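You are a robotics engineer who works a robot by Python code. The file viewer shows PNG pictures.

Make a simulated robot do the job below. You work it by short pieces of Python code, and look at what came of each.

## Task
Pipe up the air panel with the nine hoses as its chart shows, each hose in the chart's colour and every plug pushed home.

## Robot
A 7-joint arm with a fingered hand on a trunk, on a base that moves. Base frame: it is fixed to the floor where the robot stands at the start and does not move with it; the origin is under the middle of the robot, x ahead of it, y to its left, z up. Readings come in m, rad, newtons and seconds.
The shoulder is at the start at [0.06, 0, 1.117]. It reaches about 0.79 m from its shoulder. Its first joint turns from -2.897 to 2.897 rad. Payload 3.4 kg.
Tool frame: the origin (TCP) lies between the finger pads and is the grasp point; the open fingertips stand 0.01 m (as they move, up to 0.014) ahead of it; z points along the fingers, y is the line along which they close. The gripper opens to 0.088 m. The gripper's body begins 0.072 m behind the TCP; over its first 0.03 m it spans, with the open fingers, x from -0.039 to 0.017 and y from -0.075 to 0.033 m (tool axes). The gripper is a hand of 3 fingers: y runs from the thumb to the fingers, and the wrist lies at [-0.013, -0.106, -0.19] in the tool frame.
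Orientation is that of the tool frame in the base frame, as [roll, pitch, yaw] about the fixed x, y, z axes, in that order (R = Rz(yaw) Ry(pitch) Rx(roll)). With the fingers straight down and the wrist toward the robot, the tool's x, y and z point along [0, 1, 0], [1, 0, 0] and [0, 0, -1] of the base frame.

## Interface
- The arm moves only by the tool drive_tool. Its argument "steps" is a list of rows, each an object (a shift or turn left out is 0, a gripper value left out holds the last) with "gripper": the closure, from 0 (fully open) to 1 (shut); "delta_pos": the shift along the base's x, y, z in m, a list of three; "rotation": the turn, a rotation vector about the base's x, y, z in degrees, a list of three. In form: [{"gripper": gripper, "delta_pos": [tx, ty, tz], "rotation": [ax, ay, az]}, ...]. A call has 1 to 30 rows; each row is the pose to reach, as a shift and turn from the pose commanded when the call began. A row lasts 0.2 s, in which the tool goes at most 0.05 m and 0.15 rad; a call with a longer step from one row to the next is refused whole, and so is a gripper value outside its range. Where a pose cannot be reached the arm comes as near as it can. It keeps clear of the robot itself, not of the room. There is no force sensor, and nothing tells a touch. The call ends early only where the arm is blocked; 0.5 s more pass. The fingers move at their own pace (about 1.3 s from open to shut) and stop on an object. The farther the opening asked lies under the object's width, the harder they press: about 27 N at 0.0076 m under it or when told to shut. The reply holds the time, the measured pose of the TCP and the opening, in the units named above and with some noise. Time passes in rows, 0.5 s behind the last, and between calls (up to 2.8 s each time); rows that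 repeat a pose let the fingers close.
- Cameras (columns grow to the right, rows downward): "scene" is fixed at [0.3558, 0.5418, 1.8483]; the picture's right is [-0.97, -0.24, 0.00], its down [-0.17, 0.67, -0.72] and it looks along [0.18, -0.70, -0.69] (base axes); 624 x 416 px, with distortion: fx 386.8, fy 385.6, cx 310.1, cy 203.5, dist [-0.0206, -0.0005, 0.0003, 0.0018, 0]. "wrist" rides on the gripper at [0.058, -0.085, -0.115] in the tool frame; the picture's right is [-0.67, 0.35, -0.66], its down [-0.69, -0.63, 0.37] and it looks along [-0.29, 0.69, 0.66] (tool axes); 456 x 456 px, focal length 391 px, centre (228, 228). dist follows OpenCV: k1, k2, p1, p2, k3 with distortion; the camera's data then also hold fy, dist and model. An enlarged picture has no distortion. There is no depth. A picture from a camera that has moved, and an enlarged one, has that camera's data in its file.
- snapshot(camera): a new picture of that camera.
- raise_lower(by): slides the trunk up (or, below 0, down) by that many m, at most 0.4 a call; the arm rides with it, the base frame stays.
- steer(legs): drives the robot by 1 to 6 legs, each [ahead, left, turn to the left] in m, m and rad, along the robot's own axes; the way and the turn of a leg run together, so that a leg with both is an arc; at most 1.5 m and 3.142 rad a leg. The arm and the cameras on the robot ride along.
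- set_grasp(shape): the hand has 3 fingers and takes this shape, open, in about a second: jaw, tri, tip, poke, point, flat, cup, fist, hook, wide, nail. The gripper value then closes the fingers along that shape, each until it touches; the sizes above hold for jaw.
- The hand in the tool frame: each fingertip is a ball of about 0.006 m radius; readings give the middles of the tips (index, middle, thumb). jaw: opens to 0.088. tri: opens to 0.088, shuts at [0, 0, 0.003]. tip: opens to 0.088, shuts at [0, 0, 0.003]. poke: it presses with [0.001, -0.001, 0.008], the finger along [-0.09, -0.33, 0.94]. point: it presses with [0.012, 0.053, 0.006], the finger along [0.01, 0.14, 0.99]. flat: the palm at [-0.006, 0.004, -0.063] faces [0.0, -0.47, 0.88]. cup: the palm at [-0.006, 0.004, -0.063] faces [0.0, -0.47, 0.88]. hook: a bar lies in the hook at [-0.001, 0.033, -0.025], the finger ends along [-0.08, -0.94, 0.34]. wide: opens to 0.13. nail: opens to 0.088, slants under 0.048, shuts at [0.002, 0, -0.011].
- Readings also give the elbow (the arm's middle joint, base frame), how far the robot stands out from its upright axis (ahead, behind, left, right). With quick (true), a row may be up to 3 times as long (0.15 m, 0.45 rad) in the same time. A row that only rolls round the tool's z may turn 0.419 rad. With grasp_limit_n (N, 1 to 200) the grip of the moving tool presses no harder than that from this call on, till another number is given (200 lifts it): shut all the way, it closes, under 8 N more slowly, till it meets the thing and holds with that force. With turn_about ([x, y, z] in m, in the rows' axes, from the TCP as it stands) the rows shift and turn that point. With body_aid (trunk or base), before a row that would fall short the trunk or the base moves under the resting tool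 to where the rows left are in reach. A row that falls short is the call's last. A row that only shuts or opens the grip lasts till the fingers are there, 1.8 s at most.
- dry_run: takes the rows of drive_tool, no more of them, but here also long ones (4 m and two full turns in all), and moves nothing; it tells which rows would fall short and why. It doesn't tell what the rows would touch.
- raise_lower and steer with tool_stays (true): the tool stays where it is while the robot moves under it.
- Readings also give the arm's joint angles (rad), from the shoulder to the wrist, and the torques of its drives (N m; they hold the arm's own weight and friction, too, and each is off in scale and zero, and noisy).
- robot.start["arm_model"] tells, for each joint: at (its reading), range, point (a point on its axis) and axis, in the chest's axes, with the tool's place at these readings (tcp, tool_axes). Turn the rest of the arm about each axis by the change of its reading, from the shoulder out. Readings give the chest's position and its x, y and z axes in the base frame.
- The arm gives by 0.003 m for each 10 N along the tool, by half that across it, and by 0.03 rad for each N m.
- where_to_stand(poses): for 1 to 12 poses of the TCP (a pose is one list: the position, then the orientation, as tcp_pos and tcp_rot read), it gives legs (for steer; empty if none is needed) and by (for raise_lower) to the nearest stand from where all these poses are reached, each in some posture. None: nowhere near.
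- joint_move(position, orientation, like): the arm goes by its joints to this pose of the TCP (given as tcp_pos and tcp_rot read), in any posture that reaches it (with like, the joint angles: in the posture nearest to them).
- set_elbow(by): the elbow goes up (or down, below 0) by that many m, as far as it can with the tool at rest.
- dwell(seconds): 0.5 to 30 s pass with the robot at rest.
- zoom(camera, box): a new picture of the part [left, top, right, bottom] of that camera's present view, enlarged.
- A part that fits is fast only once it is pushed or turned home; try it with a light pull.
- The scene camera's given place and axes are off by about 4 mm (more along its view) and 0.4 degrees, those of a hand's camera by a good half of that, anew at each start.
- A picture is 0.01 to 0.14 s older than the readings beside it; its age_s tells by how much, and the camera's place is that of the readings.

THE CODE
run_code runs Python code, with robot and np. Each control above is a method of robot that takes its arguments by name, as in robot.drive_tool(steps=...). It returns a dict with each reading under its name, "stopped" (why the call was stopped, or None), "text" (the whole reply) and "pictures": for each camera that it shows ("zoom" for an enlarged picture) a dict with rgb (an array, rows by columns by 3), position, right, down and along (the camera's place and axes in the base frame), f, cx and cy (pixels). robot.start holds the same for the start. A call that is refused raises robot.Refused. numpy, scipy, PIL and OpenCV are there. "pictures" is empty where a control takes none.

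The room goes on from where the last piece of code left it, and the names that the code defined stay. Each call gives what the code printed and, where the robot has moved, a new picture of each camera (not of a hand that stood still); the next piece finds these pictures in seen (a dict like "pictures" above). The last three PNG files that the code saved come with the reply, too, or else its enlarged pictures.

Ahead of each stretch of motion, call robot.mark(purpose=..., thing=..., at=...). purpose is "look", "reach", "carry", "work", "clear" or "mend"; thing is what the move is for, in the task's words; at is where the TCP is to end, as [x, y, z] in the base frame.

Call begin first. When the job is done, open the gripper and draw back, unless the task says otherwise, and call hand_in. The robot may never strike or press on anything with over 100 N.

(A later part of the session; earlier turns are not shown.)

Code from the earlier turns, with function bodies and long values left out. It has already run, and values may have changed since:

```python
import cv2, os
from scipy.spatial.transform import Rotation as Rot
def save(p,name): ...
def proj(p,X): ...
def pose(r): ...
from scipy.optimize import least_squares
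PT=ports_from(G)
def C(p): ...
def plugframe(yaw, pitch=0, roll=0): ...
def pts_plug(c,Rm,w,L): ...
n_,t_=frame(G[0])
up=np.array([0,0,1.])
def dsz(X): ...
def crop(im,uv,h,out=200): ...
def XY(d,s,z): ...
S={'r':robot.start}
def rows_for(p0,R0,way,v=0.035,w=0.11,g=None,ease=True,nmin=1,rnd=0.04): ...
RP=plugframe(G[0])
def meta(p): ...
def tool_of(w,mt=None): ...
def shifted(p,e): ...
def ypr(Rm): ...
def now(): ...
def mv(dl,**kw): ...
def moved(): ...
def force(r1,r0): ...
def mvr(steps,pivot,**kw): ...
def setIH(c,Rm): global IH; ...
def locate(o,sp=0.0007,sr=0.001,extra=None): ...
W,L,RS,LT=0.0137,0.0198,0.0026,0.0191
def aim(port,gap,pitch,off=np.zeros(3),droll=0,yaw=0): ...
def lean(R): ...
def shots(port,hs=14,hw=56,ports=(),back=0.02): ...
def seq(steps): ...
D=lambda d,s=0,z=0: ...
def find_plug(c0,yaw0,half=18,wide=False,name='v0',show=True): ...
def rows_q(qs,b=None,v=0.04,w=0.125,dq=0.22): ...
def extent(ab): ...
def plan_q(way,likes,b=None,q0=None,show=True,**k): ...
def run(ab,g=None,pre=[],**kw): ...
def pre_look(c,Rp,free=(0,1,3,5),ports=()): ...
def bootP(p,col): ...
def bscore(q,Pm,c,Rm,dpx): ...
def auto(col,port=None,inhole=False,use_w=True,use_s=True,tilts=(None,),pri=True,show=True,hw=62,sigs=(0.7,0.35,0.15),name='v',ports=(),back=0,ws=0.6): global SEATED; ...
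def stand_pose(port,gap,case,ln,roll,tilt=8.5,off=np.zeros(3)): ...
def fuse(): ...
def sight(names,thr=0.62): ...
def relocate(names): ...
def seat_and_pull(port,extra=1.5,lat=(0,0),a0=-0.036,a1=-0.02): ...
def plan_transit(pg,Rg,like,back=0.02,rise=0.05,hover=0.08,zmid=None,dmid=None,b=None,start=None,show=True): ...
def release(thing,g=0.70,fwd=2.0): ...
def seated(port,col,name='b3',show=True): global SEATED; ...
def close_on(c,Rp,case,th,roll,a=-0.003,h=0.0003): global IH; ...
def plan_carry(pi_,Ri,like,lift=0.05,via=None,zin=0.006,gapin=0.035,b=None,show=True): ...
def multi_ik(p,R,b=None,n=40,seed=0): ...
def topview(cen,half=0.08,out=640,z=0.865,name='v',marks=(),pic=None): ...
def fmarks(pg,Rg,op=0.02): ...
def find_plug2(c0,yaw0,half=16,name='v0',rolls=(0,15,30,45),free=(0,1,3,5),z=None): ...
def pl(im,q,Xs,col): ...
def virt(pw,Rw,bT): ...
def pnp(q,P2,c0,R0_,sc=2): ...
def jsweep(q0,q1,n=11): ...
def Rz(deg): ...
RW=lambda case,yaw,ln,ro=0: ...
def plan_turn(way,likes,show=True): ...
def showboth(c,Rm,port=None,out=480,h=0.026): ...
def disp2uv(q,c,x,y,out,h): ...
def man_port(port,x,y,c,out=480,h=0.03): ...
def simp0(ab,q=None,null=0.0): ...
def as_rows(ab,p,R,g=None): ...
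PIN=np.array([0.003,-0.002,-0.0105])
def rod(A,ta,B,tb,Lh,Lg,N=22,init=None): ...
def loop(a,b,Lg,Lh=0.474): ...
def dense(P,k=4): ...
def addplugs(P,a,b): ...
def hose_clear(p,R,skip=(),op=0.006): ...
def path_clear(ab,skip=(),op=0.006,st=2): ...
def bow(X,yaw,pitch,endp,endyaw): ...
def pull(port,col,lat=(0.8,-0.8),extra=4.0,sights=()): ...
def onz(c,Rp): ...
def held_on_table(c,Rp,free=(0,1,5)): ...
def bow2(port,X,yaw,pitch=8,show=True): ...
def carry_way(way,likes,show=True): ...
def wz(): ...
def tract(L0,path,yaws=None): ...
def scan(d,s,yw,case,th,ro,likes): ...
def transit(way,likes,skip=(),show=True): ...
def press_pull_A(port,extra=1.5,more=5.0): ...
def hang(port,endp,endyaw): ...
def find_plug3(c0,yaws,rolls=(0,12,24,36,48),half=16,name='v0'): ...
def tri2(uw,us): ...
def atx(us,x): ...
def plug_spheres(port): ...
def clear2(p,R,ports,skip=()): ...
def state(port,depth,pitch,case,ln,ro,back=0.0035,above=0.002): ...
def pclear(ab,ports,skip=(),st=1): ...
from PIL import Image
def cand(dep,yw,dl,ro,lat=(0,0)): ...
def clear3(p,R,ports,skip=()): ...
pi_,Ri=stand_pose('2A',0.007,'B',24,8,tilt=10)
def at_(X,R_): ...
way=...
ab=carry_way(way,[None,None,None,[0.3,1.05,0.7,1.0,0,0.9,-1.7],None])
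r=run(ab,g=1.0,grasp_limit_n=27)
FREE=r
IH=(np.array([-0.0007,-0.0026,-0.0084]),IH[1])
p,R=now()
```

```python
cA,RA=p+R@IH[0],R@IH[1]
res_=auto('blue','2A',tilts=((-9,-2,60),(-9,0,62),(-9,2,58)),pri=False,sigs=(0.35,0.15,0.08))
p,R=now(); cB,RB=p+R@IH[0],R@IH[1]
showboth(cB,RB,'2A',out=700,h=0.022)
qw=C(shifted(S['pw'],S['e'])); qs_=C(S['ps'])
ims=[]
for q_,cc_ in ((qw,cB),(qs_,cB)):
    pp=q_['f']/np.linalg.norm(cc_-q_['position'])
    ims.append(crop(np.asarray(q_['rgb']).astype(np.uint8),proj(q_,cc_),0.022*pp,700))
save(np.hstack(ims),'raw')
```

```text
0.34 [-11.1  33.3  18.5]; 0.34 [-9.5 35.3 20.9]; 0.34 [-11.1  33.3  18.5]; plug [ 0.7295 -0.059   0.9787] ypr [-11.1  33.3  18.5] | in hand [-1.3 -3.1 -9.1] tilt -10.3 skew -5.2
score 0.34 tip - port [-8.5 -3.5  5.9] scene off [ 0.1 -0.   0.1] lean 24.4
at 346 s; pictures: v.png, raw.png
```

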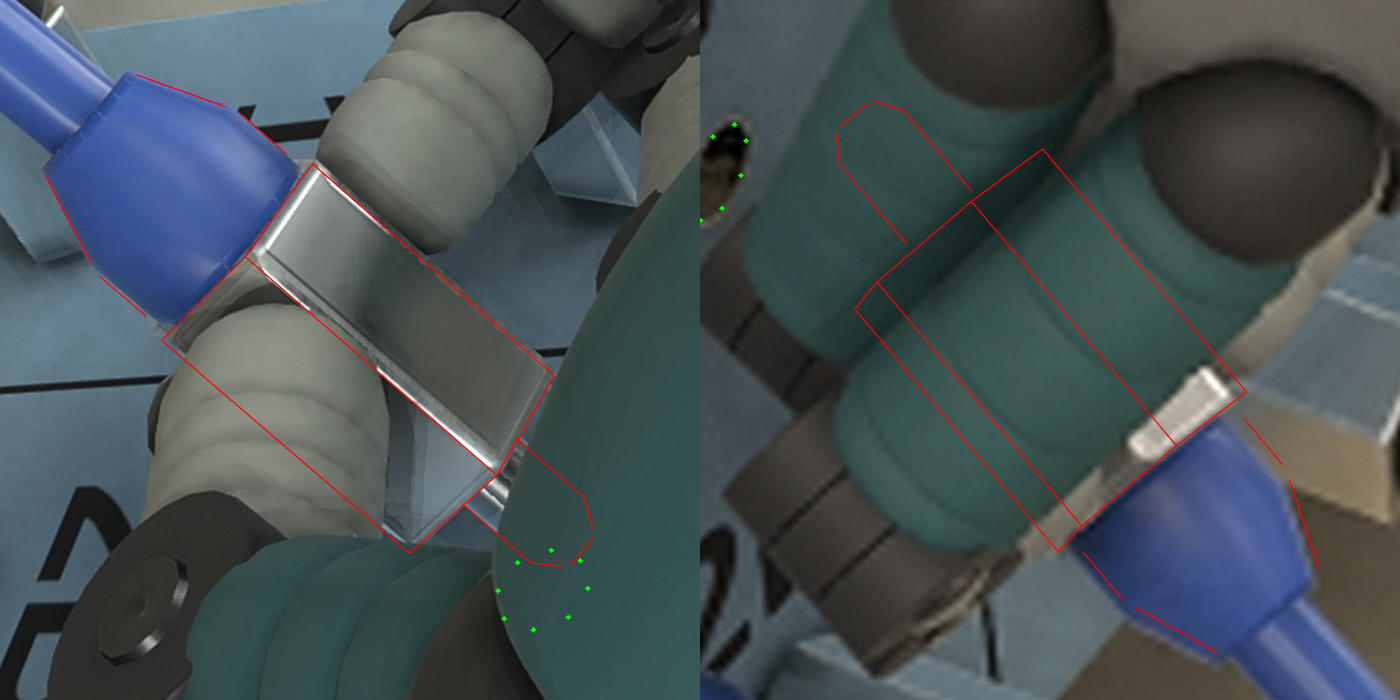

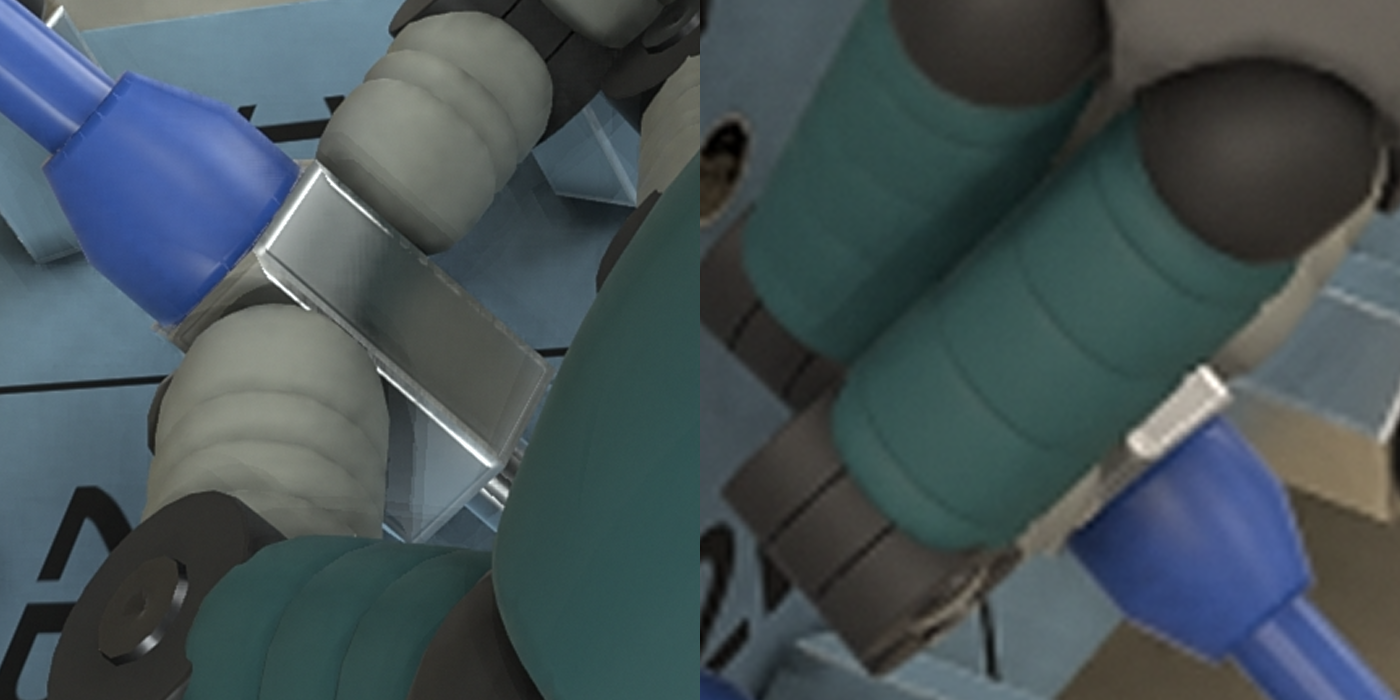

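```python
def dproj(q,c0,X,out,h):
    sc=out/(2*h*q['f']/np.linalg.norm(c0-q['position'])); return (proj(q,X)-proj(q,c0))*sc+out/2
F,B=pts_plug(cB,RB,W,L); print(W,L)
for k in range(6): print(k,np.round(dproj(qw,cB,B[k],700,0.022)),np.round(dproj(qw,cB,F[k],700,0.022)),np.round(dproj(qs_,cB,B[k],700,0.022)))
for x in (-0.020,-0.021,-0.022): print(x,np.round(dproj(qw,cB,cB+RB[:,0]*x,700,0.022)),np.round(dproj(qs_,cB,cB+RB[:,0]*x,700,0.022)))
```

```text
0.0137 0.0198
0 [294. 158.] [524. 359.] [381. 525.]
1 [312. 163.] [554. 375.] [476. 445.]
2 [245. 256.] [496. 475.] [546. 391.]
3 [161. 340.] [409. 553.] [522. 418.]
4 [151. 325.] [386. 527.] [428. 497.]
5 [217. 237.] [443. 433.] [358. 551.]
-0.02 [106. 138.] [556. 595.]
-0.021 [ 94. 127.] [566. 607.]
-0.022 [ 81. 117.] [576. 620.]
at 346 s; pictures: none, as the robot has not moved
```

```python
def manfit(c0,R0_,cv,wp,sp,out=700,h=0.022,offs=0.5):
    """wp/sp: (k,'B'|'F',x,y) or (offset,'A',x,y) in the pictures centred on cv"""
    def un_(x): return c0+x[:3]/1000,R0_@Rot.from_rotvec(np.radians(x[3:6])).as_matrix()
    def f(x):
        c,Rm=un_(x); F,B=pts_plug(c,Rm,W-0.0004,L-0.0003); o=[]
        for q_,P2,off,sg in ((qw,wp,np.zeros(3),3.),(qs_,sp,x[6:9]/1000,5.)):
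            for k,e,u,v in P2:
                X=c+Rm[:,0]*k if e=='A' else (F if e=='F' else B)[k%6]
                o.append((dproj(q_,cv,X+off,out,h)-[u,v])/sg)
        return np.concatenate(o+[x[:3]/3.0,x[3:6]/20,x[6:9]/offs])
    s=least_squares(f,np.zeros(9)); print('res',np.round(s.fun,1),'off',np.round(s.x[6:],1)); return un_(s.x)
cM,RM=manfit(cB,RB,cB,[(2,'B',256,251),(1,'B',316,160),(3,'B',157,329),(2,'F',503,467),(1,'F',546,364),(3,'F',412,543),(-0.0215,'A',87,120)],[(2,'B',531,398),(1,'B',450,460),(0,'B',362,548),(-0.0215,'A',567,620)])
setIH(cM,RM); print(dsz(cM+RM[:,0]*LT-PT['2A'])*1000)
showboth(cM,RM,'2A',out=700,h=0.022)
```

```text
res [-0.5 -0.8 -1.1  0.6  4.1  1.4 -1.8 -1.7 -0.   1.5 -0.5 -0.4 -0.2 -0.5 -0.9  0.8  0.8  0.1  1.1 -1.6 -0.4  0.3  0.1  0.1 -0.1 -0.2  0.1  0.   0.9  0.9 -0.5] off [ 0.4  0.5 -0.2]
plug [ 0.7296 -0.0585  0.9783] ypr [-9.6 31.9 13. ] | in hand [-1.2 -2.7 -8.6] tilt -8.7 skew -4.2
[-8.1566 -2.704   5.062 ]
at 346 s; pictures: v.png
```

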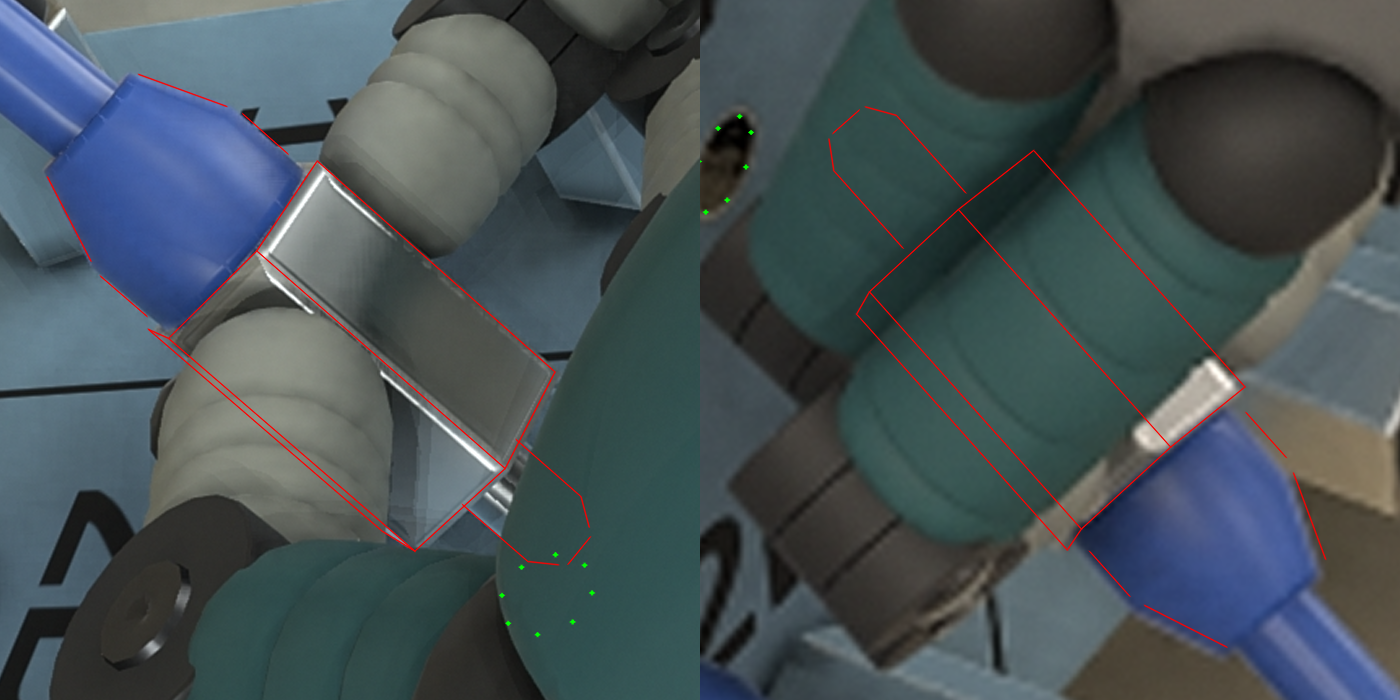

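```python
p,R=now(); TIPV=IH[0]+IH[1][:,0]*LT
def cand(dep,yw,dl,ro,lat=(0,0),port='2A'):
    dR=Rot.from_rotvec(up*np.radians(yw)).as_matrix()@Rot.from_rotvec(t_*np.radians(-dl)).as_matrix()@Rot.from_rotvec(n_*np.radians(ro)).as_matrix()
    R2=dR@R; return PT[port]+n_*dep/1000+t_*lat[0]/1000+up*lat[1]/1000-R2@TIPV,R2
BOX=np.array([[x,y,z] for x in (-0.039,0.017) for y in (-0.075,-0.04,0.0,0.033) for z in (-0.072,-0.102)])
for dl in (-4,-6,-8):
    p2,R2=cand(2.0,4,dl,0); Xb=np.array([dsz(a) for a in p2+BOX@R2.T]); print(dl,lean(R2),ypr(R2@IH[1]),clear3(p2,R2,('1A','4A')),np.round(Xb[np.argsort(-Xb[:,0])[:4]],3).tolist())
Image.fromarray(np.asarray(robot.zoom(camera='scene',box=[235,150,335,240])['pictures']['zoom']['rgb']).astype(np.uint8)).save('z.png')
```

```text
-4 19.8 [-5.2 28.  12.2] {'1A': (-1.4, 'idx1'), '4A': (37.6, 'th1'), 'hose': (7.9, 'idx1:b1'), 'face': 7.1} [[0.758, -0.137, 1.036], [0.755, -0.103, 1.041], [0.753, -0.063, 1.047], [0.751, -0.031, 1.051]]
-6 17.8 [-5.1 26.  11.9] {'1A': (-1.0, 'idx1'), '4A': (38.0, 'th1'), 'hose': (8.7, 'idx1:b1'), 'face': 6.5} [[0.76, -0.137, 1.036], [0.757, -0.103, 1.041], [0.755, -0.063, 1.047], [0.753, -0.031, 1.051]]
-8 15.9 [-4.9 24.  11.5] {'1A': (-0.6, 'idx1'), '4A': (38.4, 'th1'), 'hose': (9.4, 'idx1:b1'), 'face': 6.0} [[0.761, -0.137, 1.037], [0.759, -0.103, 1.041], [0.757, -0.063, 1.047], [0.755, -0.03, 1.051]]
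at 346 s; pictures: z.png
```

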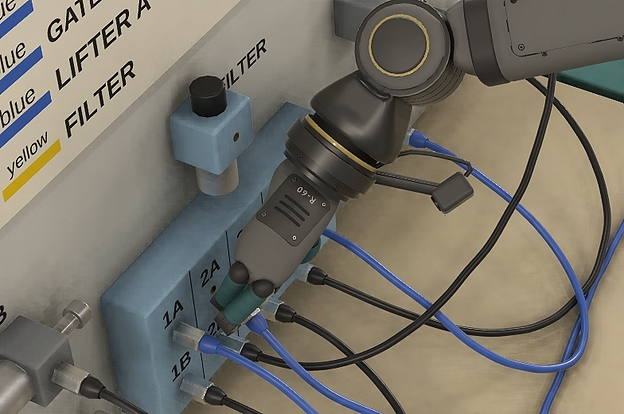

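```python
for yw in (2,5,8):
  for ro in (4,7,10,13):
    p2,R2=cand(2.0,yw,-4,ro); print(yw,ro,lean(R2),ypr(R2@IH[1]),clear3(p2,R2,('1A','4A')),np.round(dsz(p2+R2@np.array([-0.013,-0.106,-0.19])),3))
```

```text
2 4 20.0 [-9.6 27.3 16.7] {'1A': (-0.8, 'idx1'), '4A': (36.3, 'th1'), 'hose': (10.4, 'idx1:b1'), 'face': 6.0} [ 0.691 -0.194  1.124]
2 7 20.0 [-11.3  26.6  19.9] {'1A': (0.3, 'idx1'), '4A': (34.8, 'th1'), 'hose': (11.9, 'idx1:b1'), 'face': 5.9} [ 0.69  -0.201  1.117]
2 10 19.9 [-12.9  25.9  23.2] {'1A': (1.5, 'idx1'), '4A': (33.4, 'th1'), 'hose': (13.3, 'idx1:b1'), 'face': 5.8} [ 0.69  -0.207  1.109]
2 13 19.9 [-14.5  25.1  26.4] {'1A': (2.5, 'idx1'), '4A': (32.2, 'th1'), 'hose': (14.6, 'idx1:b1'), 'face': 5.6} [ 0.69  -0.213  1.101]
5 4 19.4 [-6.6 27.3 16.7] {'1A': (0.7, 'idx1'), '4A': (34.9, 'th1'), 'hose': (9.8, 'idx1:b1'), 'face': 7.3} [ 0.698 -0.197  1.124]
5 7 19.2 [-8.3 26.6 19.9] {'1A': (1.7, 'idx1'), '4A': (33.4, 'th1'), 'hose': (11.4, 'idx1:b1'), 'face': 7.1} [ 0.698 -0.204  1.117]
5 10 19.0 [-9.9 25.9 23.2] {'1A': (2.8, 'idx1'), '4A': (32.0, 'th1'), 'hose': (12.8, 'idx1:b1'), 'face': 6.9} [ 0.698 -0.211  1.109]
5 13 18.8 [-11.5  25.1  26.4] {'1A': (3.7, 'idx1'), '4A': (30.7, 'th1'), 'hose': (14.2, 'idx1:b1'), 'face': 6.8} [ 0.698 -0.217  1.101]
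8 4 18.6 [-3.6 27.3 16.7] {'1A': (2.4, 'idx1'), '4A': (33.7, 'th1'), 'hose': (9.6, 'idx1:b1'), 'face': 6.8} [ 0.705 -0.2    1.124]
8 7 18.3 [-5.3 26.6 19.9] {'1A': (3.3, 'idx1'), '4A': (32.1, 'th1'), 'hose': (11.2, 'idx1:b1'), 'face': 7.0} [ 0.706 -0.207  1.117]
8 10 18.0 [-6.9 25.9 23.2] {'1A': (4.3, 'idx1'), '4A': (30.7, 'th1'), 'hose': (12.7, 'idx1:b1'), 'face': 7.2} [ 0.706 -0.213  1.109]
8 13 17.7 [-8.5 25.1 26.4] {'1A': (5.1, 'idx1'), '4A': (29.4, 'th1'), 'hose': (14.2, 'idx1:b1'), 'face': 7.3} [ 0.706 -0.219  1.101]
at 346 s; pictures: none, as the robot has not moved
```

```python
p2,R2=cand(-1.8,7,-3,7,lat=(0,-0.8))
rows,ab=rows_for(p,R,[(p2,R2)],v=0.005,w=0.05); print(len(rows))
robot.mark(purpose='carry',thing='blue hose plug to 2A',at=[float(a) for a in p2])
r=run(ab+[ab[-1]]); print(force(r,FREE),r['fingertips']); FREE=r
relocate(['3A']); res_=auto('blue','2A',tilts=((-9,-4,0),(-12,-4,0)),pri=True,sigs=(0.35,0.15,0.08))
p,R=now(); cB,RB=p+R@IH[0],R@IH[1]
def rawboth(cB,RB,port,out=700,h=0.024):
    global qw,qs_
    showboth(cB,RB,port,out=out,h=h)
    qw=C(shifted(S['pw'],S['e'])); qs_=C(S['ps']); ims=[]
    for q_ in (qw,qs_):
        pp=q_['f']/np.linalg.norm(cB-q_['position'])
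        ims.append(crop(np.asarray(q_['rgb']).astype(np.uint8),proj(q_,cB),h*pp,out))
    save(np.hstack(ims),'raw')
rawboth(cB,RB,'2A')
```

```text
6
t 347.6 stopped None tcp dsz [ 0.7362 -0.0533  0.9665] open 0.0068 q [0.258, 1.361, 0.995, 0.696, -0.017, 1.002, -1.827] tq [-0.11, -14.64, 3.67, -2.85, 0.44, -0.07, 0.03]
  err mm [0.4 0.1 0.6] [-0.3 -1.6  0.3] deg [-0.1  0.4 -0.3]
[-1.   0.  -0.3] [[0.0044, 0.008, -0.01], [-0.0067, -0.0009, -0.0499], [0.0032, -0.0136, -0.0107]]

stand shift [-0.3 -0.7 -0.1] [-0.7 -0.9 -0.2  0.   0.   0.   0.8  1.1  0.2]
plug [ 0.7348 -0.0567  0.9741] ypr [ 0.6 25.6 19.7] | in hand [-0.8 -2.1 -8.5] tilt -5.2 skew 1.4
score 0.39 tip - port [-1.7  2.1 -1.1] scene off [ 0.1  0.3 -0.2] lean 19.3
at 348 s; pictures: scene, wrist, v.png, raw.png
```

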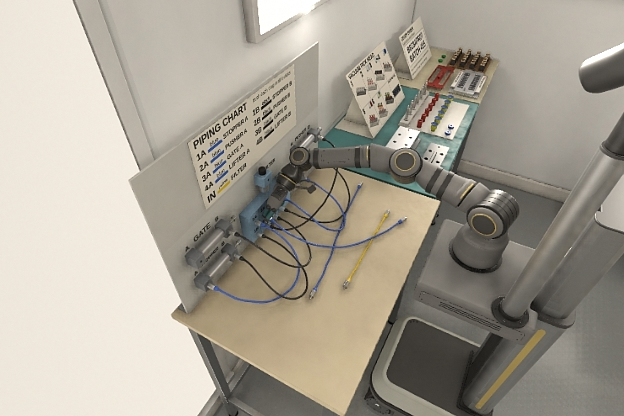

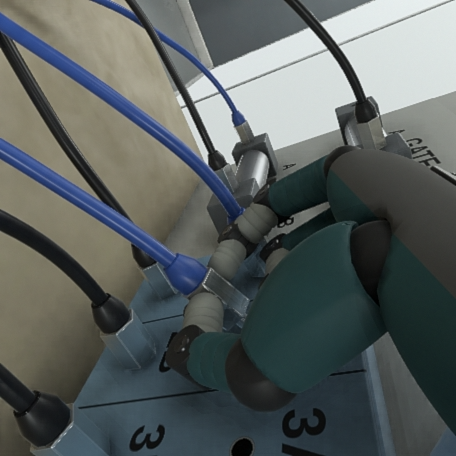

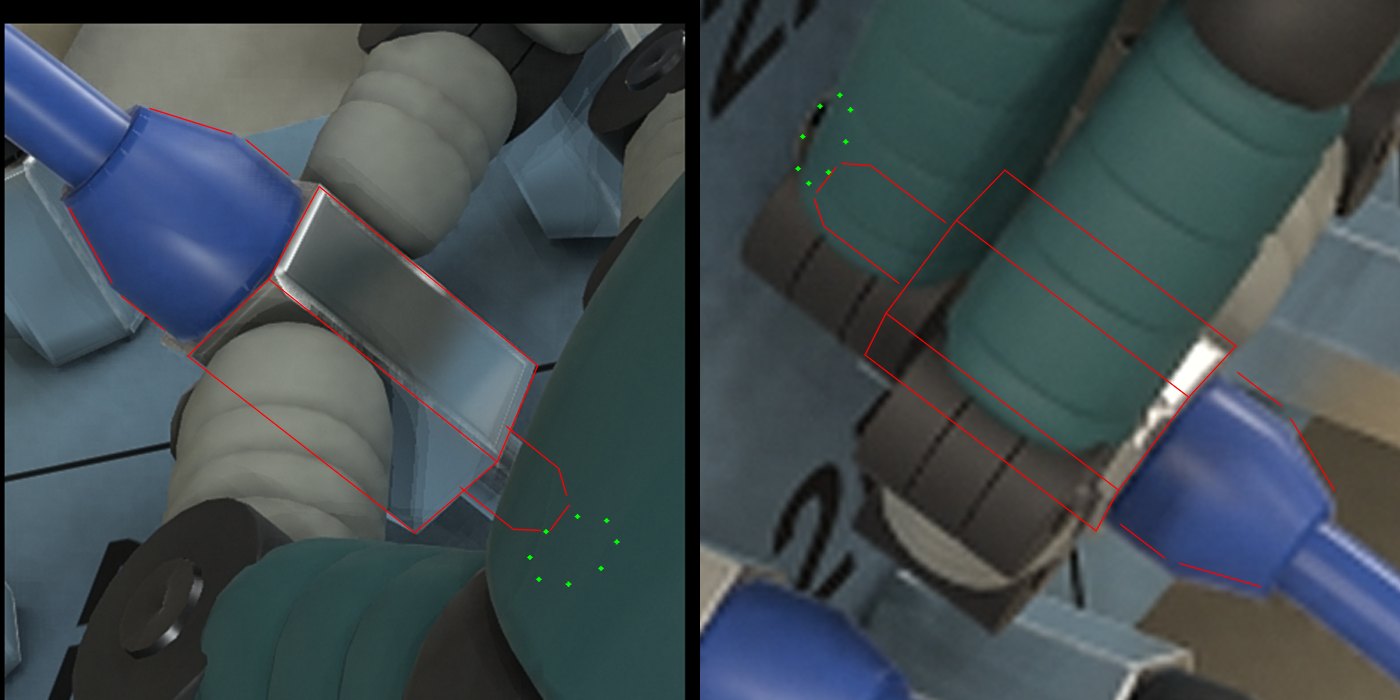

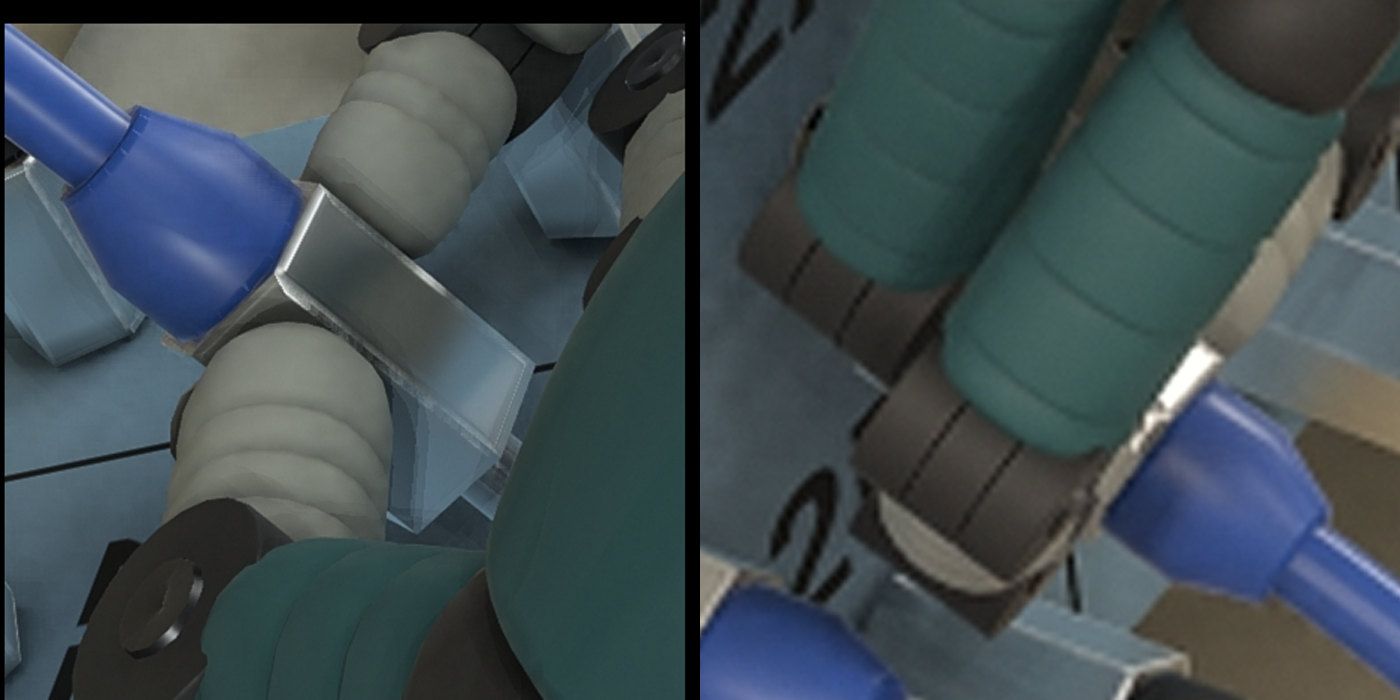

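```python
pz=robot.zoom(camera='wrist',box=[205,380,281,456])['pictures']['zoom']
qz=C(shifted(pz,S['e'])); im=np.asarray(pz['rgb']).astype(np.uint8).copy()
for a in np.arange(16)*np.pi/8:
    u=proj(qz,PT['3A']+0.0032*(np.cos(a)*t_+np.sin(a)*up)); cv2.circle(im,(int(u[0]*16),int(u[1]*16)),16,(0,255,0),-1,cv2.LINE_AA,4)
print(im.shape,proj(qz,PT['3A']),proj(qz,PT['3A']+t_*0.001)-proj(qz,PT['3A']),proj(qz,PT['3A']+up*0.001)-proj(qz,PT['3A']),proj(qz,PT['3A']+n_*0.001)-proj(qz,PT['3A']))
save(cv2.resize(im,None,fx=2,fy=2,interpolation=cv2.INTER_CUBIC),'z')
```

```text
(456, 456, 3) [217.8119 400.2295] [  2.7511 -20.5016] [19.6653 -1.5956] [ 7.6053 12.6666]
at 348 s; pictures: z.png
```

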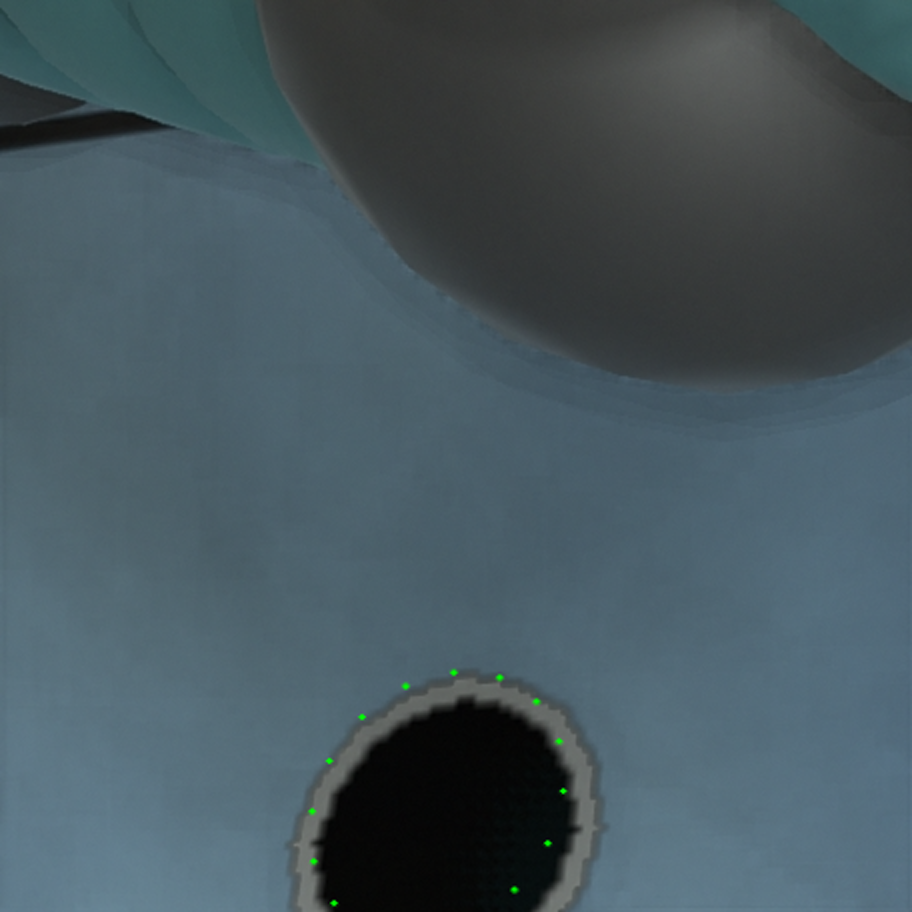

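```python
uv=proj(qz,PT['3A'])+np.array([5.2,14.5]); o=[(meta(pz),'3A',uv[0],uv[1],1.0)]
S['e']=np.zeros(6); pr_=pose(S['r'])[0]-tool_of(S['w'])[0]; locate(o,extra=lambda e:(e[:3]-pr_)/0.0008)
res_=auto('blue','2A',tilts=((-5,1,0),(-8,-1,0)),pri=True,sigs=(0.35,0.15,0.08))
```

```text
stand shift [-0.6 -0.4 -0.3] [-0.2 -0.4 -1.  -0.3 -0.4  0.1  0.1  0.2  0.5  1.6  0. ]
plug [ 0.7344 -0.0563  0.974 ] ypr [ 0.7 25.5 19.4] | in hand [-0.7 -2.2 -8.6] tilt -5.1 skew 1.5
score 0.39 tip - port [-2.   2.4 -1.1] scene off [ 0.3  0.2 -0. ] lean 19.3
at 348 s; pictures: v.png
```

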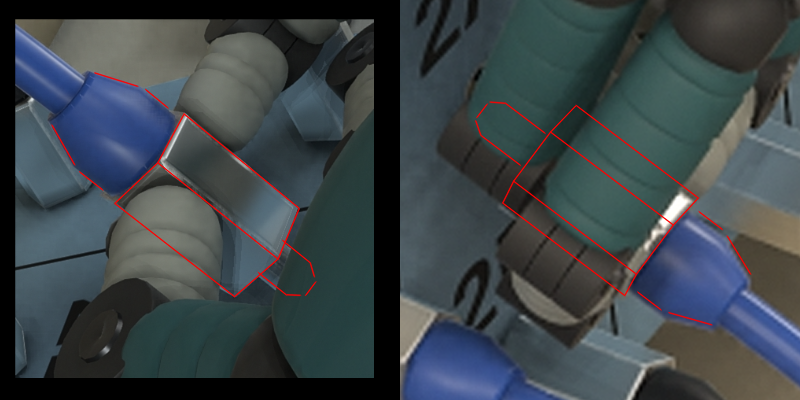

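```python
robot.mark(purpose='work',thing='push blue hose plug into 2A',at=[float(a) for a in now()[0]+n_*0.005])
r=mv([(0.5,-2.2,0.7),(1.8,-2.6,1.1),(3.6,-2.6,1.5),(5.4,-2.6,2.4)])
moved(); print(force(r,FREE),r['fingertips'])
relocate(['3A']); res_=auto('blue','2A',tilts=((-5,1,0),(-9,-1,0)),pri=True,sigs=(0.35,0.15,0.08))
p,R=now(); cB,RB=p+R@IH[0],R@IH[1]; showboth(cB,RB,'2A',out=600,h=0.024)
```

```text
t 349.0 stopped None tcp dsz [ 0.7401 -0.0529  0.9701] open 0.0068 q [0.229, 1.377, 0.991, 0.627, -0.019, 1.042, -1.824] tq [0.97, -15.5, 3.29, -4.89, 0.4, -0.65, -0.05]
moved fk [ 3.5 -1.3  2.7] tcp [3.8 0.4 3.6]
[ 2.9 -1.5  1.1] [[0.0029, 0.0079, -0.0098], [-0.0067, -0.0009, -0.0499], [0.0041, -0.0136, -0.0119]]
3A 0.71 [ 0.3 -0.1] | 
stand shift [0.2 0.1 0.3] [ 0.3  0.   0.5  0.   0.   0.  -0.3 -0.  -0.6]
plug [ 0.7377 -0.0574  0.9765] ypr [-6.8 23.2 23.8] | in hand [-0.3 -2.3 -8.2] tilt -4.9 skew -5.9
score 0.39 tip - port [ 1.3 -0.9  0.6] scene off [ 0.   0.2 -0.2] lean 19.2
at 349 s; pictures: scene, wrist, v.png
```

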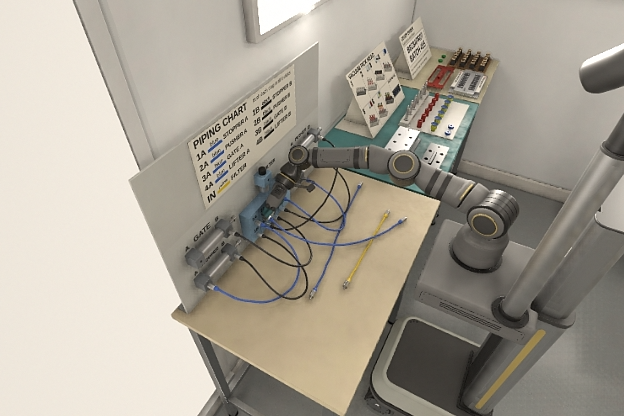

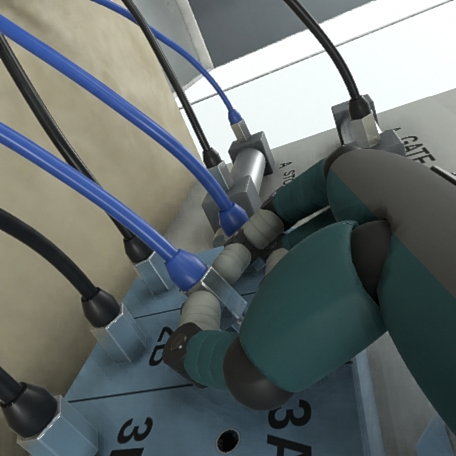

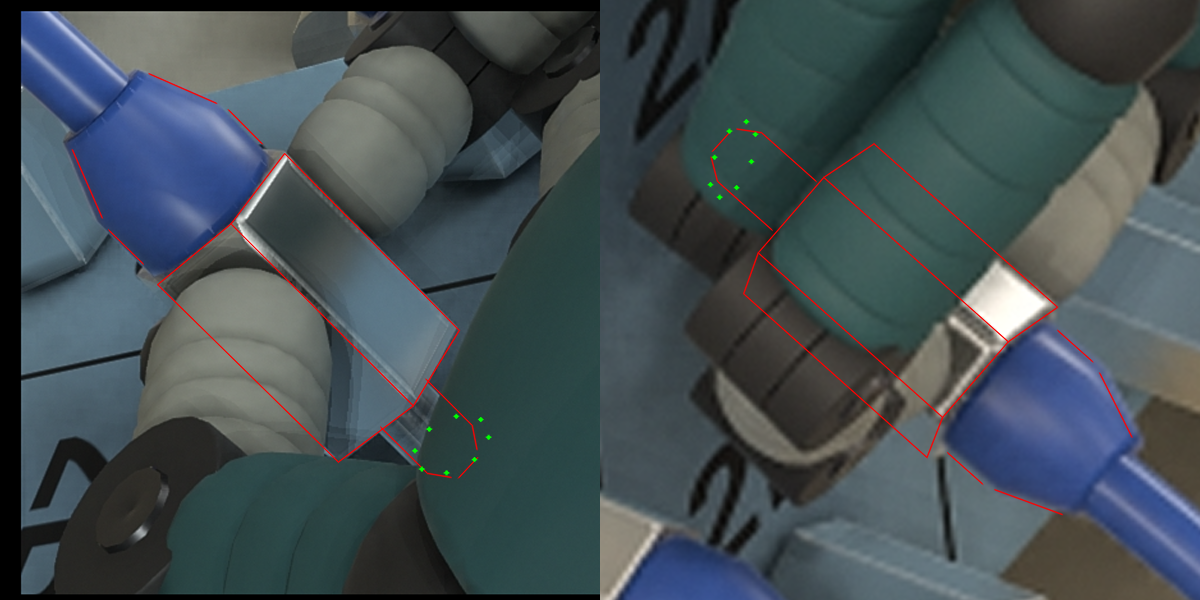

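```python
def level_rows(port,Rt,depth=3.0,pitch=1.0,yaw=0.0,n=5,extra=0.8,show=True):
    p,R=now(); cP,RPl=p+R@IH[0],R@IH[1]; T0=cP+RPl[:,0]*LT; P0=p+R@PIN; off=RPl.T@(P0-T0)
    at=RP@plugframe(np.radians(yaw),np.radians(pitch))[:,0]; rvp=Rot.align_vectors([at],[RPl[:,0]])[0].as_rotvec(); rvh=Rot.from_matrix(Rt@R.T).as_rotvec(); st=[]
    for i in range(1,n+1):
        f=i/n; f=f*f*(3-2*f)*0.4+0.6*f; Rp_=Rot.from_rotvec(rvp*f).as_matrix()@RPl
        T=T0+n_*((depth/1000-(T0-PT[port])@n_)*f+extra/1000*min(1,2*f))
        T=T+((PT[port]-T0)-n_*((PT[port]-T0)@n_))*f*0.5
        st.append((*(dsz(T+Rp_@off-P0)*1000),np.degrees(rvh*f)))
    if show: print(np.round([s[:3] for s in st],1).tolist(),np.round(dsz(st[-1][3]),1))
    return st
st=level_rows('2A',RW('B',1,26,12))
r=mvr(st,PIN); moved(); print(force(r,FREE),r['fingertips'])
relocate(['3A']); res_=auto('blue','2A',inhole=True,tilts=((22,0,0),(15,0,0),(8,0,0)),pri=False)
p,R=now(); cB,RB=p+R@IH[0],R@IH[1]; showboth(cB,RB,'2A',out=600,h=0.024)
```

```text
[[0.1, -0.3, 1.3], [0.5, -0.7, 3.1], [0.8, -1.2, 5.1], [1.2, -1.6, 6.9], [1.6, -2.0, 8.2]] [-2.3 -5.1 -6.5]
t 350.5 stopped None tcp dsz [ 0.7423 -0.0542  0.9747] open 0.005 q [0.363, 1.241, 0.988, 0.977, -0.023, 0.733, -1.796] tq [3.28, -16.41, 4.58, -6.04, 0.27, -1.2, -0.09]
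moved fk [ 1.8 -2.5  6.1] tcp [ 2.2 -1.3  4.6]
[ 3.3 -4.1  4.7] [[0.0029, 0.0079, -0.0098], [-0.0067, -0.0009, -0.0499], [0.0065, -0.0127, -0.0108]]
3A 0.6 [ 1.6 -0.3] | 
stand shift [ 0.  -0.4 -0.1] [-0.1 -0.6 -0.1  0.   0.   0.   0.1  0.7  0.1]
0.4 [-3.3  8.8 30.3]; 0.43 [-4.   9.1 24. ]; 0.43 [-4.   9.1 24. ]; plug [ 0.7375 -0.0575  0.9805] ypr [-4.   9.1 24. ] | in hand [ 1.5 -2.5 -7.9] tilt 15.9 skew -2.8
score 0.43 tip - port [ 2.5 -0.3  0.2] scene off [-0. -0. -0.] lean 25.7
at 351 s; pictures: scene, wrist, v.png
```

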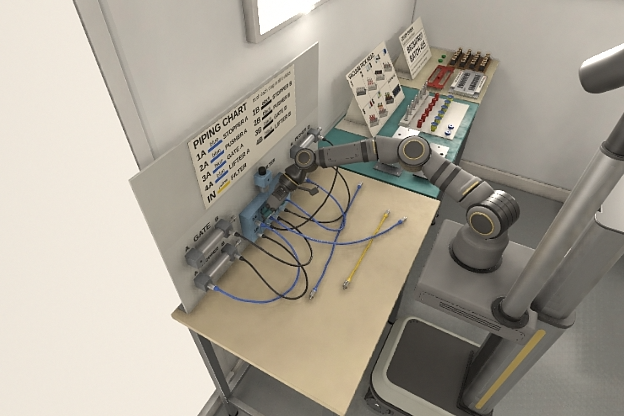

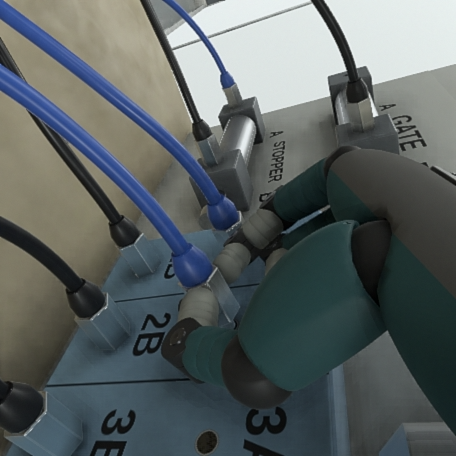

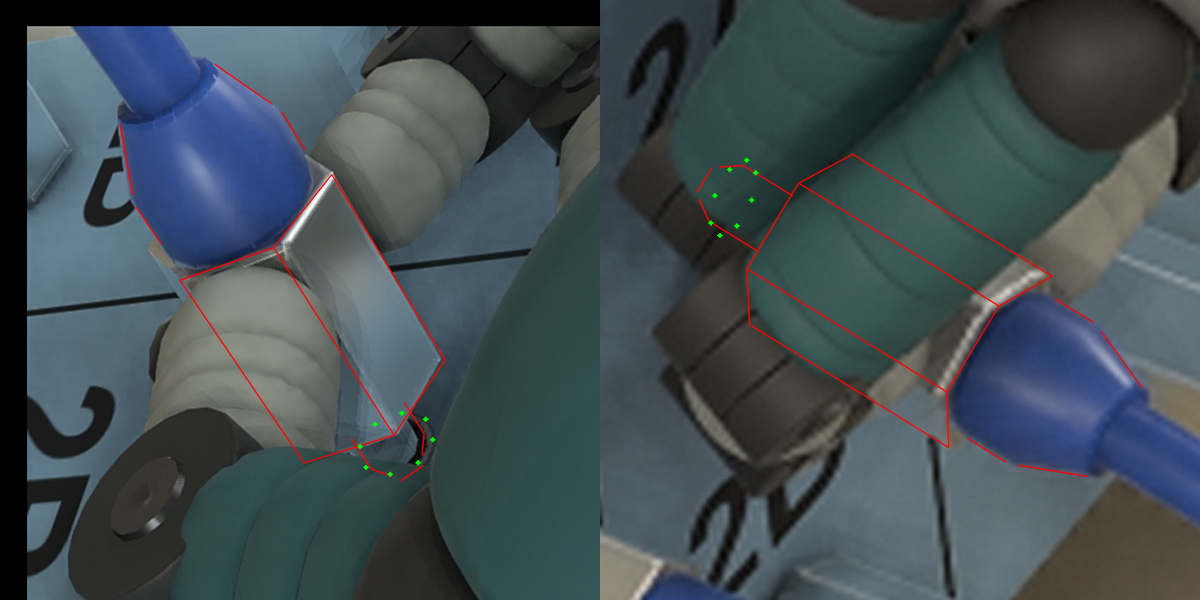

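```python
r=mvr([(0.3,-0.2,1.6,t_*-0.5),(1.5,-0.2,2.4,t_*-1.0),(3.8,0.0,2.2,t_*-1.5),(6.0,0.3,1.8,t_*-2.0),(7.0,0.3,1.8,t_*-2.0)],PIN)
moved(); print(force(r,FREE),r['fingertips'])
relocate(['3A']); res_=auto('blue','2A',inhole=True,tilts=((24,-2,0),),pri=False)
p,R=now(); cB,RB=p+R@IH[0],R@IH[1]; showboth(cB,RB,'2A',out=500,h=0.024); print(clear3(p,R,('1A','4A')))
```

```text
t 352.2 stopped None tcp dsz [ 0.7465 -0.0552  0.978 ] open 0.0051 q [0.354, 1.251, 0.995, 0.956, -0.028, 0.728, -1.819] tq [3.21, -16.01, 4.74, -8.31, 0.12, -2.75, -0.41]
moved fk [5.4 1.4 2.3] tcp [ 4.2 -1.1  3.3]
[12.6 -1.5  2.9] [[0.0029, 0.0079, -0.0098], [-0.0067, -0.0009, -0.0499], [0.0071, -0.0126, -0.0109]]
3A 0.83 [-1.1  0.1] | 
stand shift [-0.4  0.6  0.1] [ 0.2 -0.8 -0.3  1.   0.1  0.2 -0.1  0.5  0.   1.8  0.4]
plug [ 0.7401 -0.0571  0.9832] ypr [-5.4  2.7 29. ] | in hand [ 2.9 -2.1 -7.5] tilt 23.6 skew -6.3
score 0.39 tip - port [ 5.2 -0.4  0.6] scene off [-0.3  0.  -0.2] lean 27.3
{'1A': (7.4, 'idx1'), '4A': (38.3, 'th1'), 'hose': (20.2, 'idx1:b1'), 'face': 4.4}
at 352 s; pictures: scene, wrist, v.png
```

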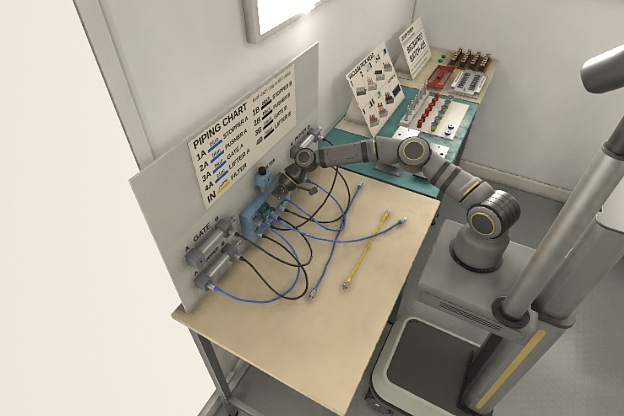

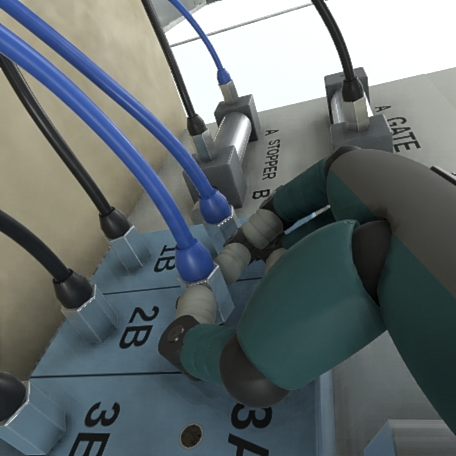

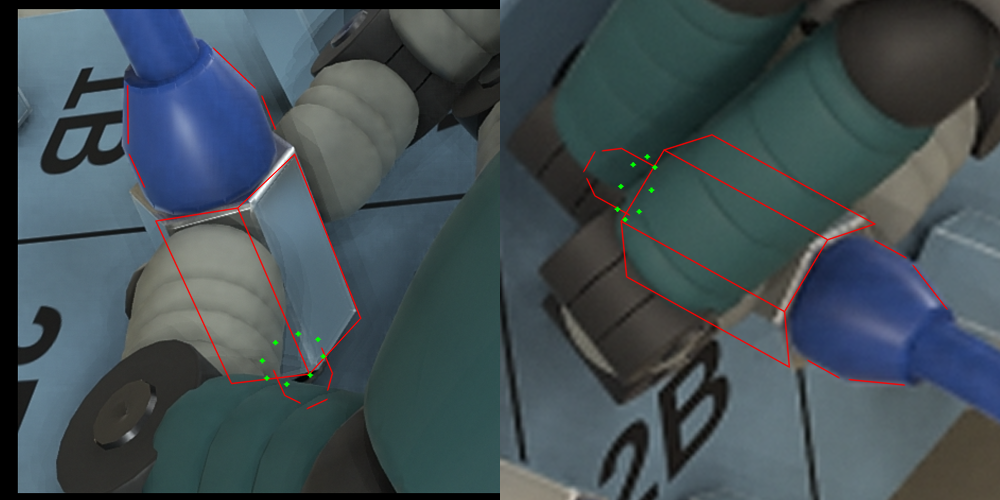

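```python
r=mvr([(1.5,-0.3,-0.2,t_*-0.7),(3.8,-0.6,-0.5,t_*-1.5),(6.0,-0.6,-0.6,t_*-2.0),(8.0,-0.6,-0.7,t_*-2.2),(8.0,-0.6,-0.7,t_*-2.2)],PIN)
moved(); print(force(r,FREE),r['fingertips'])
relocate(['3A']); res_=auto('blue','2A',inhole=True,tilts=((27,-4,0),(27,-2,-6)),pri=False)
p,R=now(); cB,RB=p+R@IH[0],R@IH[1]; showboth(cB,RB,'2A',out=500,h=0.024); print(clear3(p,R,('1A','4A')))
```

```text
t 353.6 stopped None tcp dsz [ 0.7529 -0.0547  0.9803] open 0.0054 q [0.358, 1.265, 1.011, 0.948, -0.031, 0.709, -1.862] tq [3.37, -17.5, 4.66, -9.32, 0.02, -3.54, -0.46]
moved fk [ 6.5 -0.8  1.6] tcp [6.5 0.6 2.3]
[16.7 -0.8  2.8] [[0.0029, 0.0079, -0.0098], [-0.0067, -0.0009, -0.0499], [0.0084, -0.0129, -0.0113]]
3A 0.83 [-0.4  0.2] | 
stand shift [-0.3  0.2  0. ] [-0.2 -0.3 -0.3  0.4  0.   0.   0.1  0.1 -0.1  0.4 -0.7]
plug [ 0.7439 -0.0584  0.9833] ypr [-2.5  0.4 15.4] | in hand [ 5.6 -2.8 -8.2] tilt 28.8 skew -4.8
score 0.4 tip - port [ 9.2 -0.8  0.1] scene off [-0.1 -0.  -0. ] lean 29.7
{'1A': (8.3, 'idx1'), '4A': (37.8, 'th1'), 'hose': (24.3, 'idx1:b1'), 'face': -0.8}
at 354 s; pictures: scene, wrist, v.png
```

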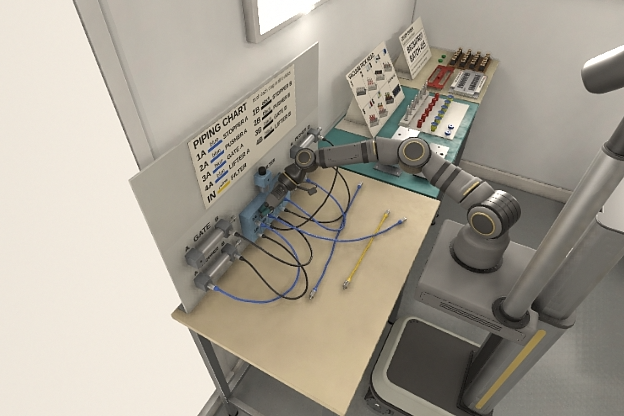

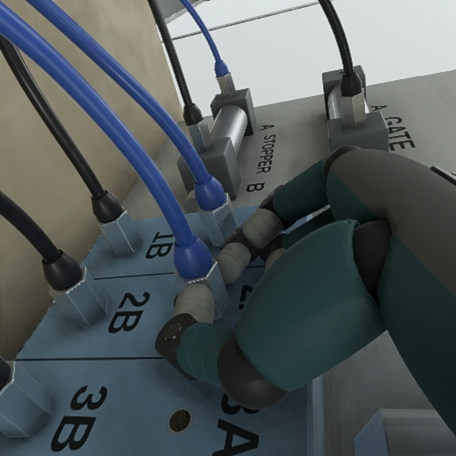

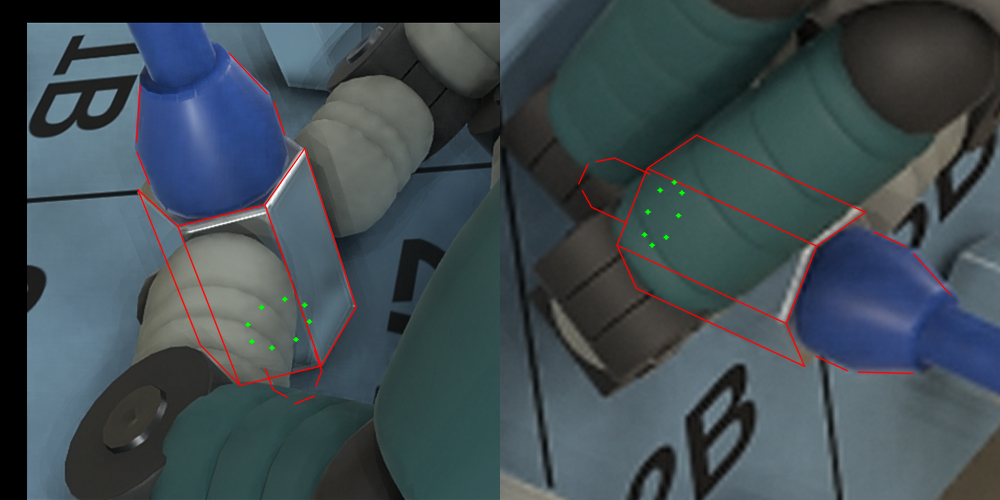

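```python
robot.mark(purpose='work',thing='light pull on blue hose plug in 2A',at=[float(a) for a in now()[0]-n_*0.005])
res_=pull('2A','blue',lat=(0.5,-1.0),extra=7.5,sights=('3A',)); moved()
```

```text
t 354.7 stopped None tcp dsz [ 0.747  -0.057   0.9766] open 0.0042 q [0.407, 1.234, 1.019, 1.051, -0.026, 0.648, -1.864] tq [-0.75, -12.39, 4.19, -0.94, 0.33, 1.42, 0.21]
pull [-7.4 -0.9  0.3]
3A 0.81 [-1.3 -0.4] | 
stand shift [-0.1  1.1  0.2] [ 0.7 -0.4  0.2  1.6  0.3  0.2 -0.4  0.2  0.3 -0.1  1.8]
plug [ 0.7431 -0.059   0.9813] ypr [ 0.3  8.7 -5.5] | in hand [ 1.9 -1.2 -5.1] tilt 21.8 skew 0.4
score 0.35 tip - port [ 8.2 -0.5  0.8] scene off [-0.1 -0.1  0.1] lean 30.2
moved fk [-7.7 -2.5 -1.1] tcp [-5.9 -2.3 -3.7]
at 355 s; pictures: scene, wrist, v1.png
```

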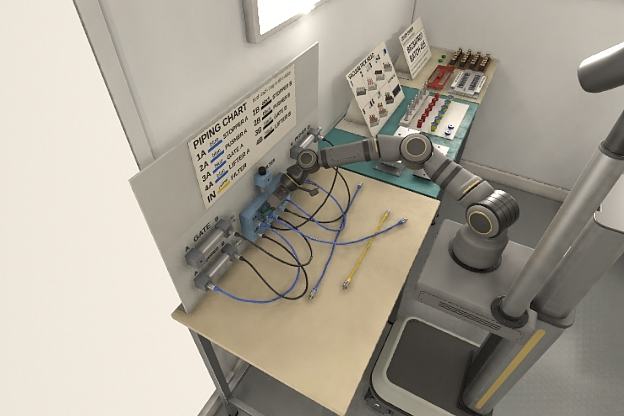

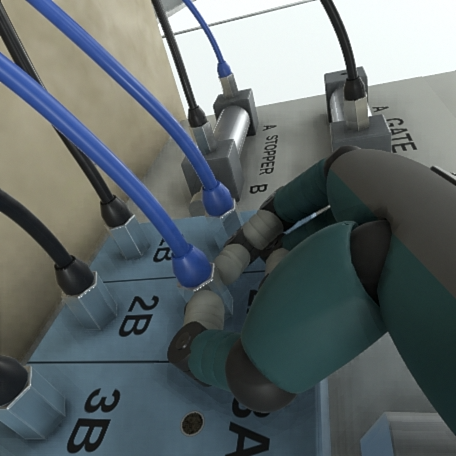

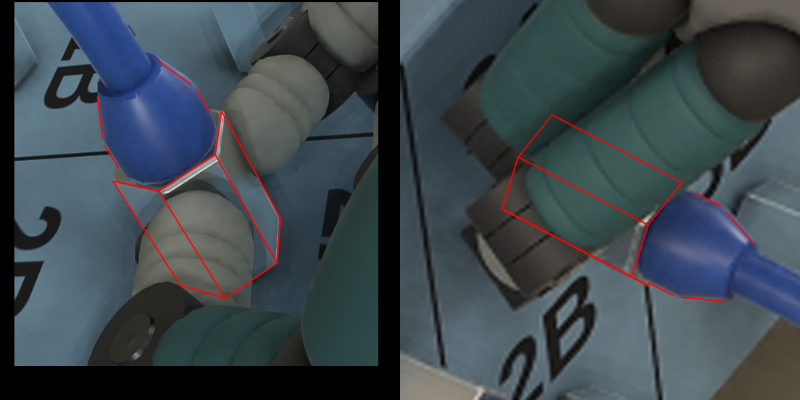

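```python
topview(XY(0.50,-0.28,0.865),half=0.22,out=800,name='v')
```

```text
at 355 s; pictures: v.png
```

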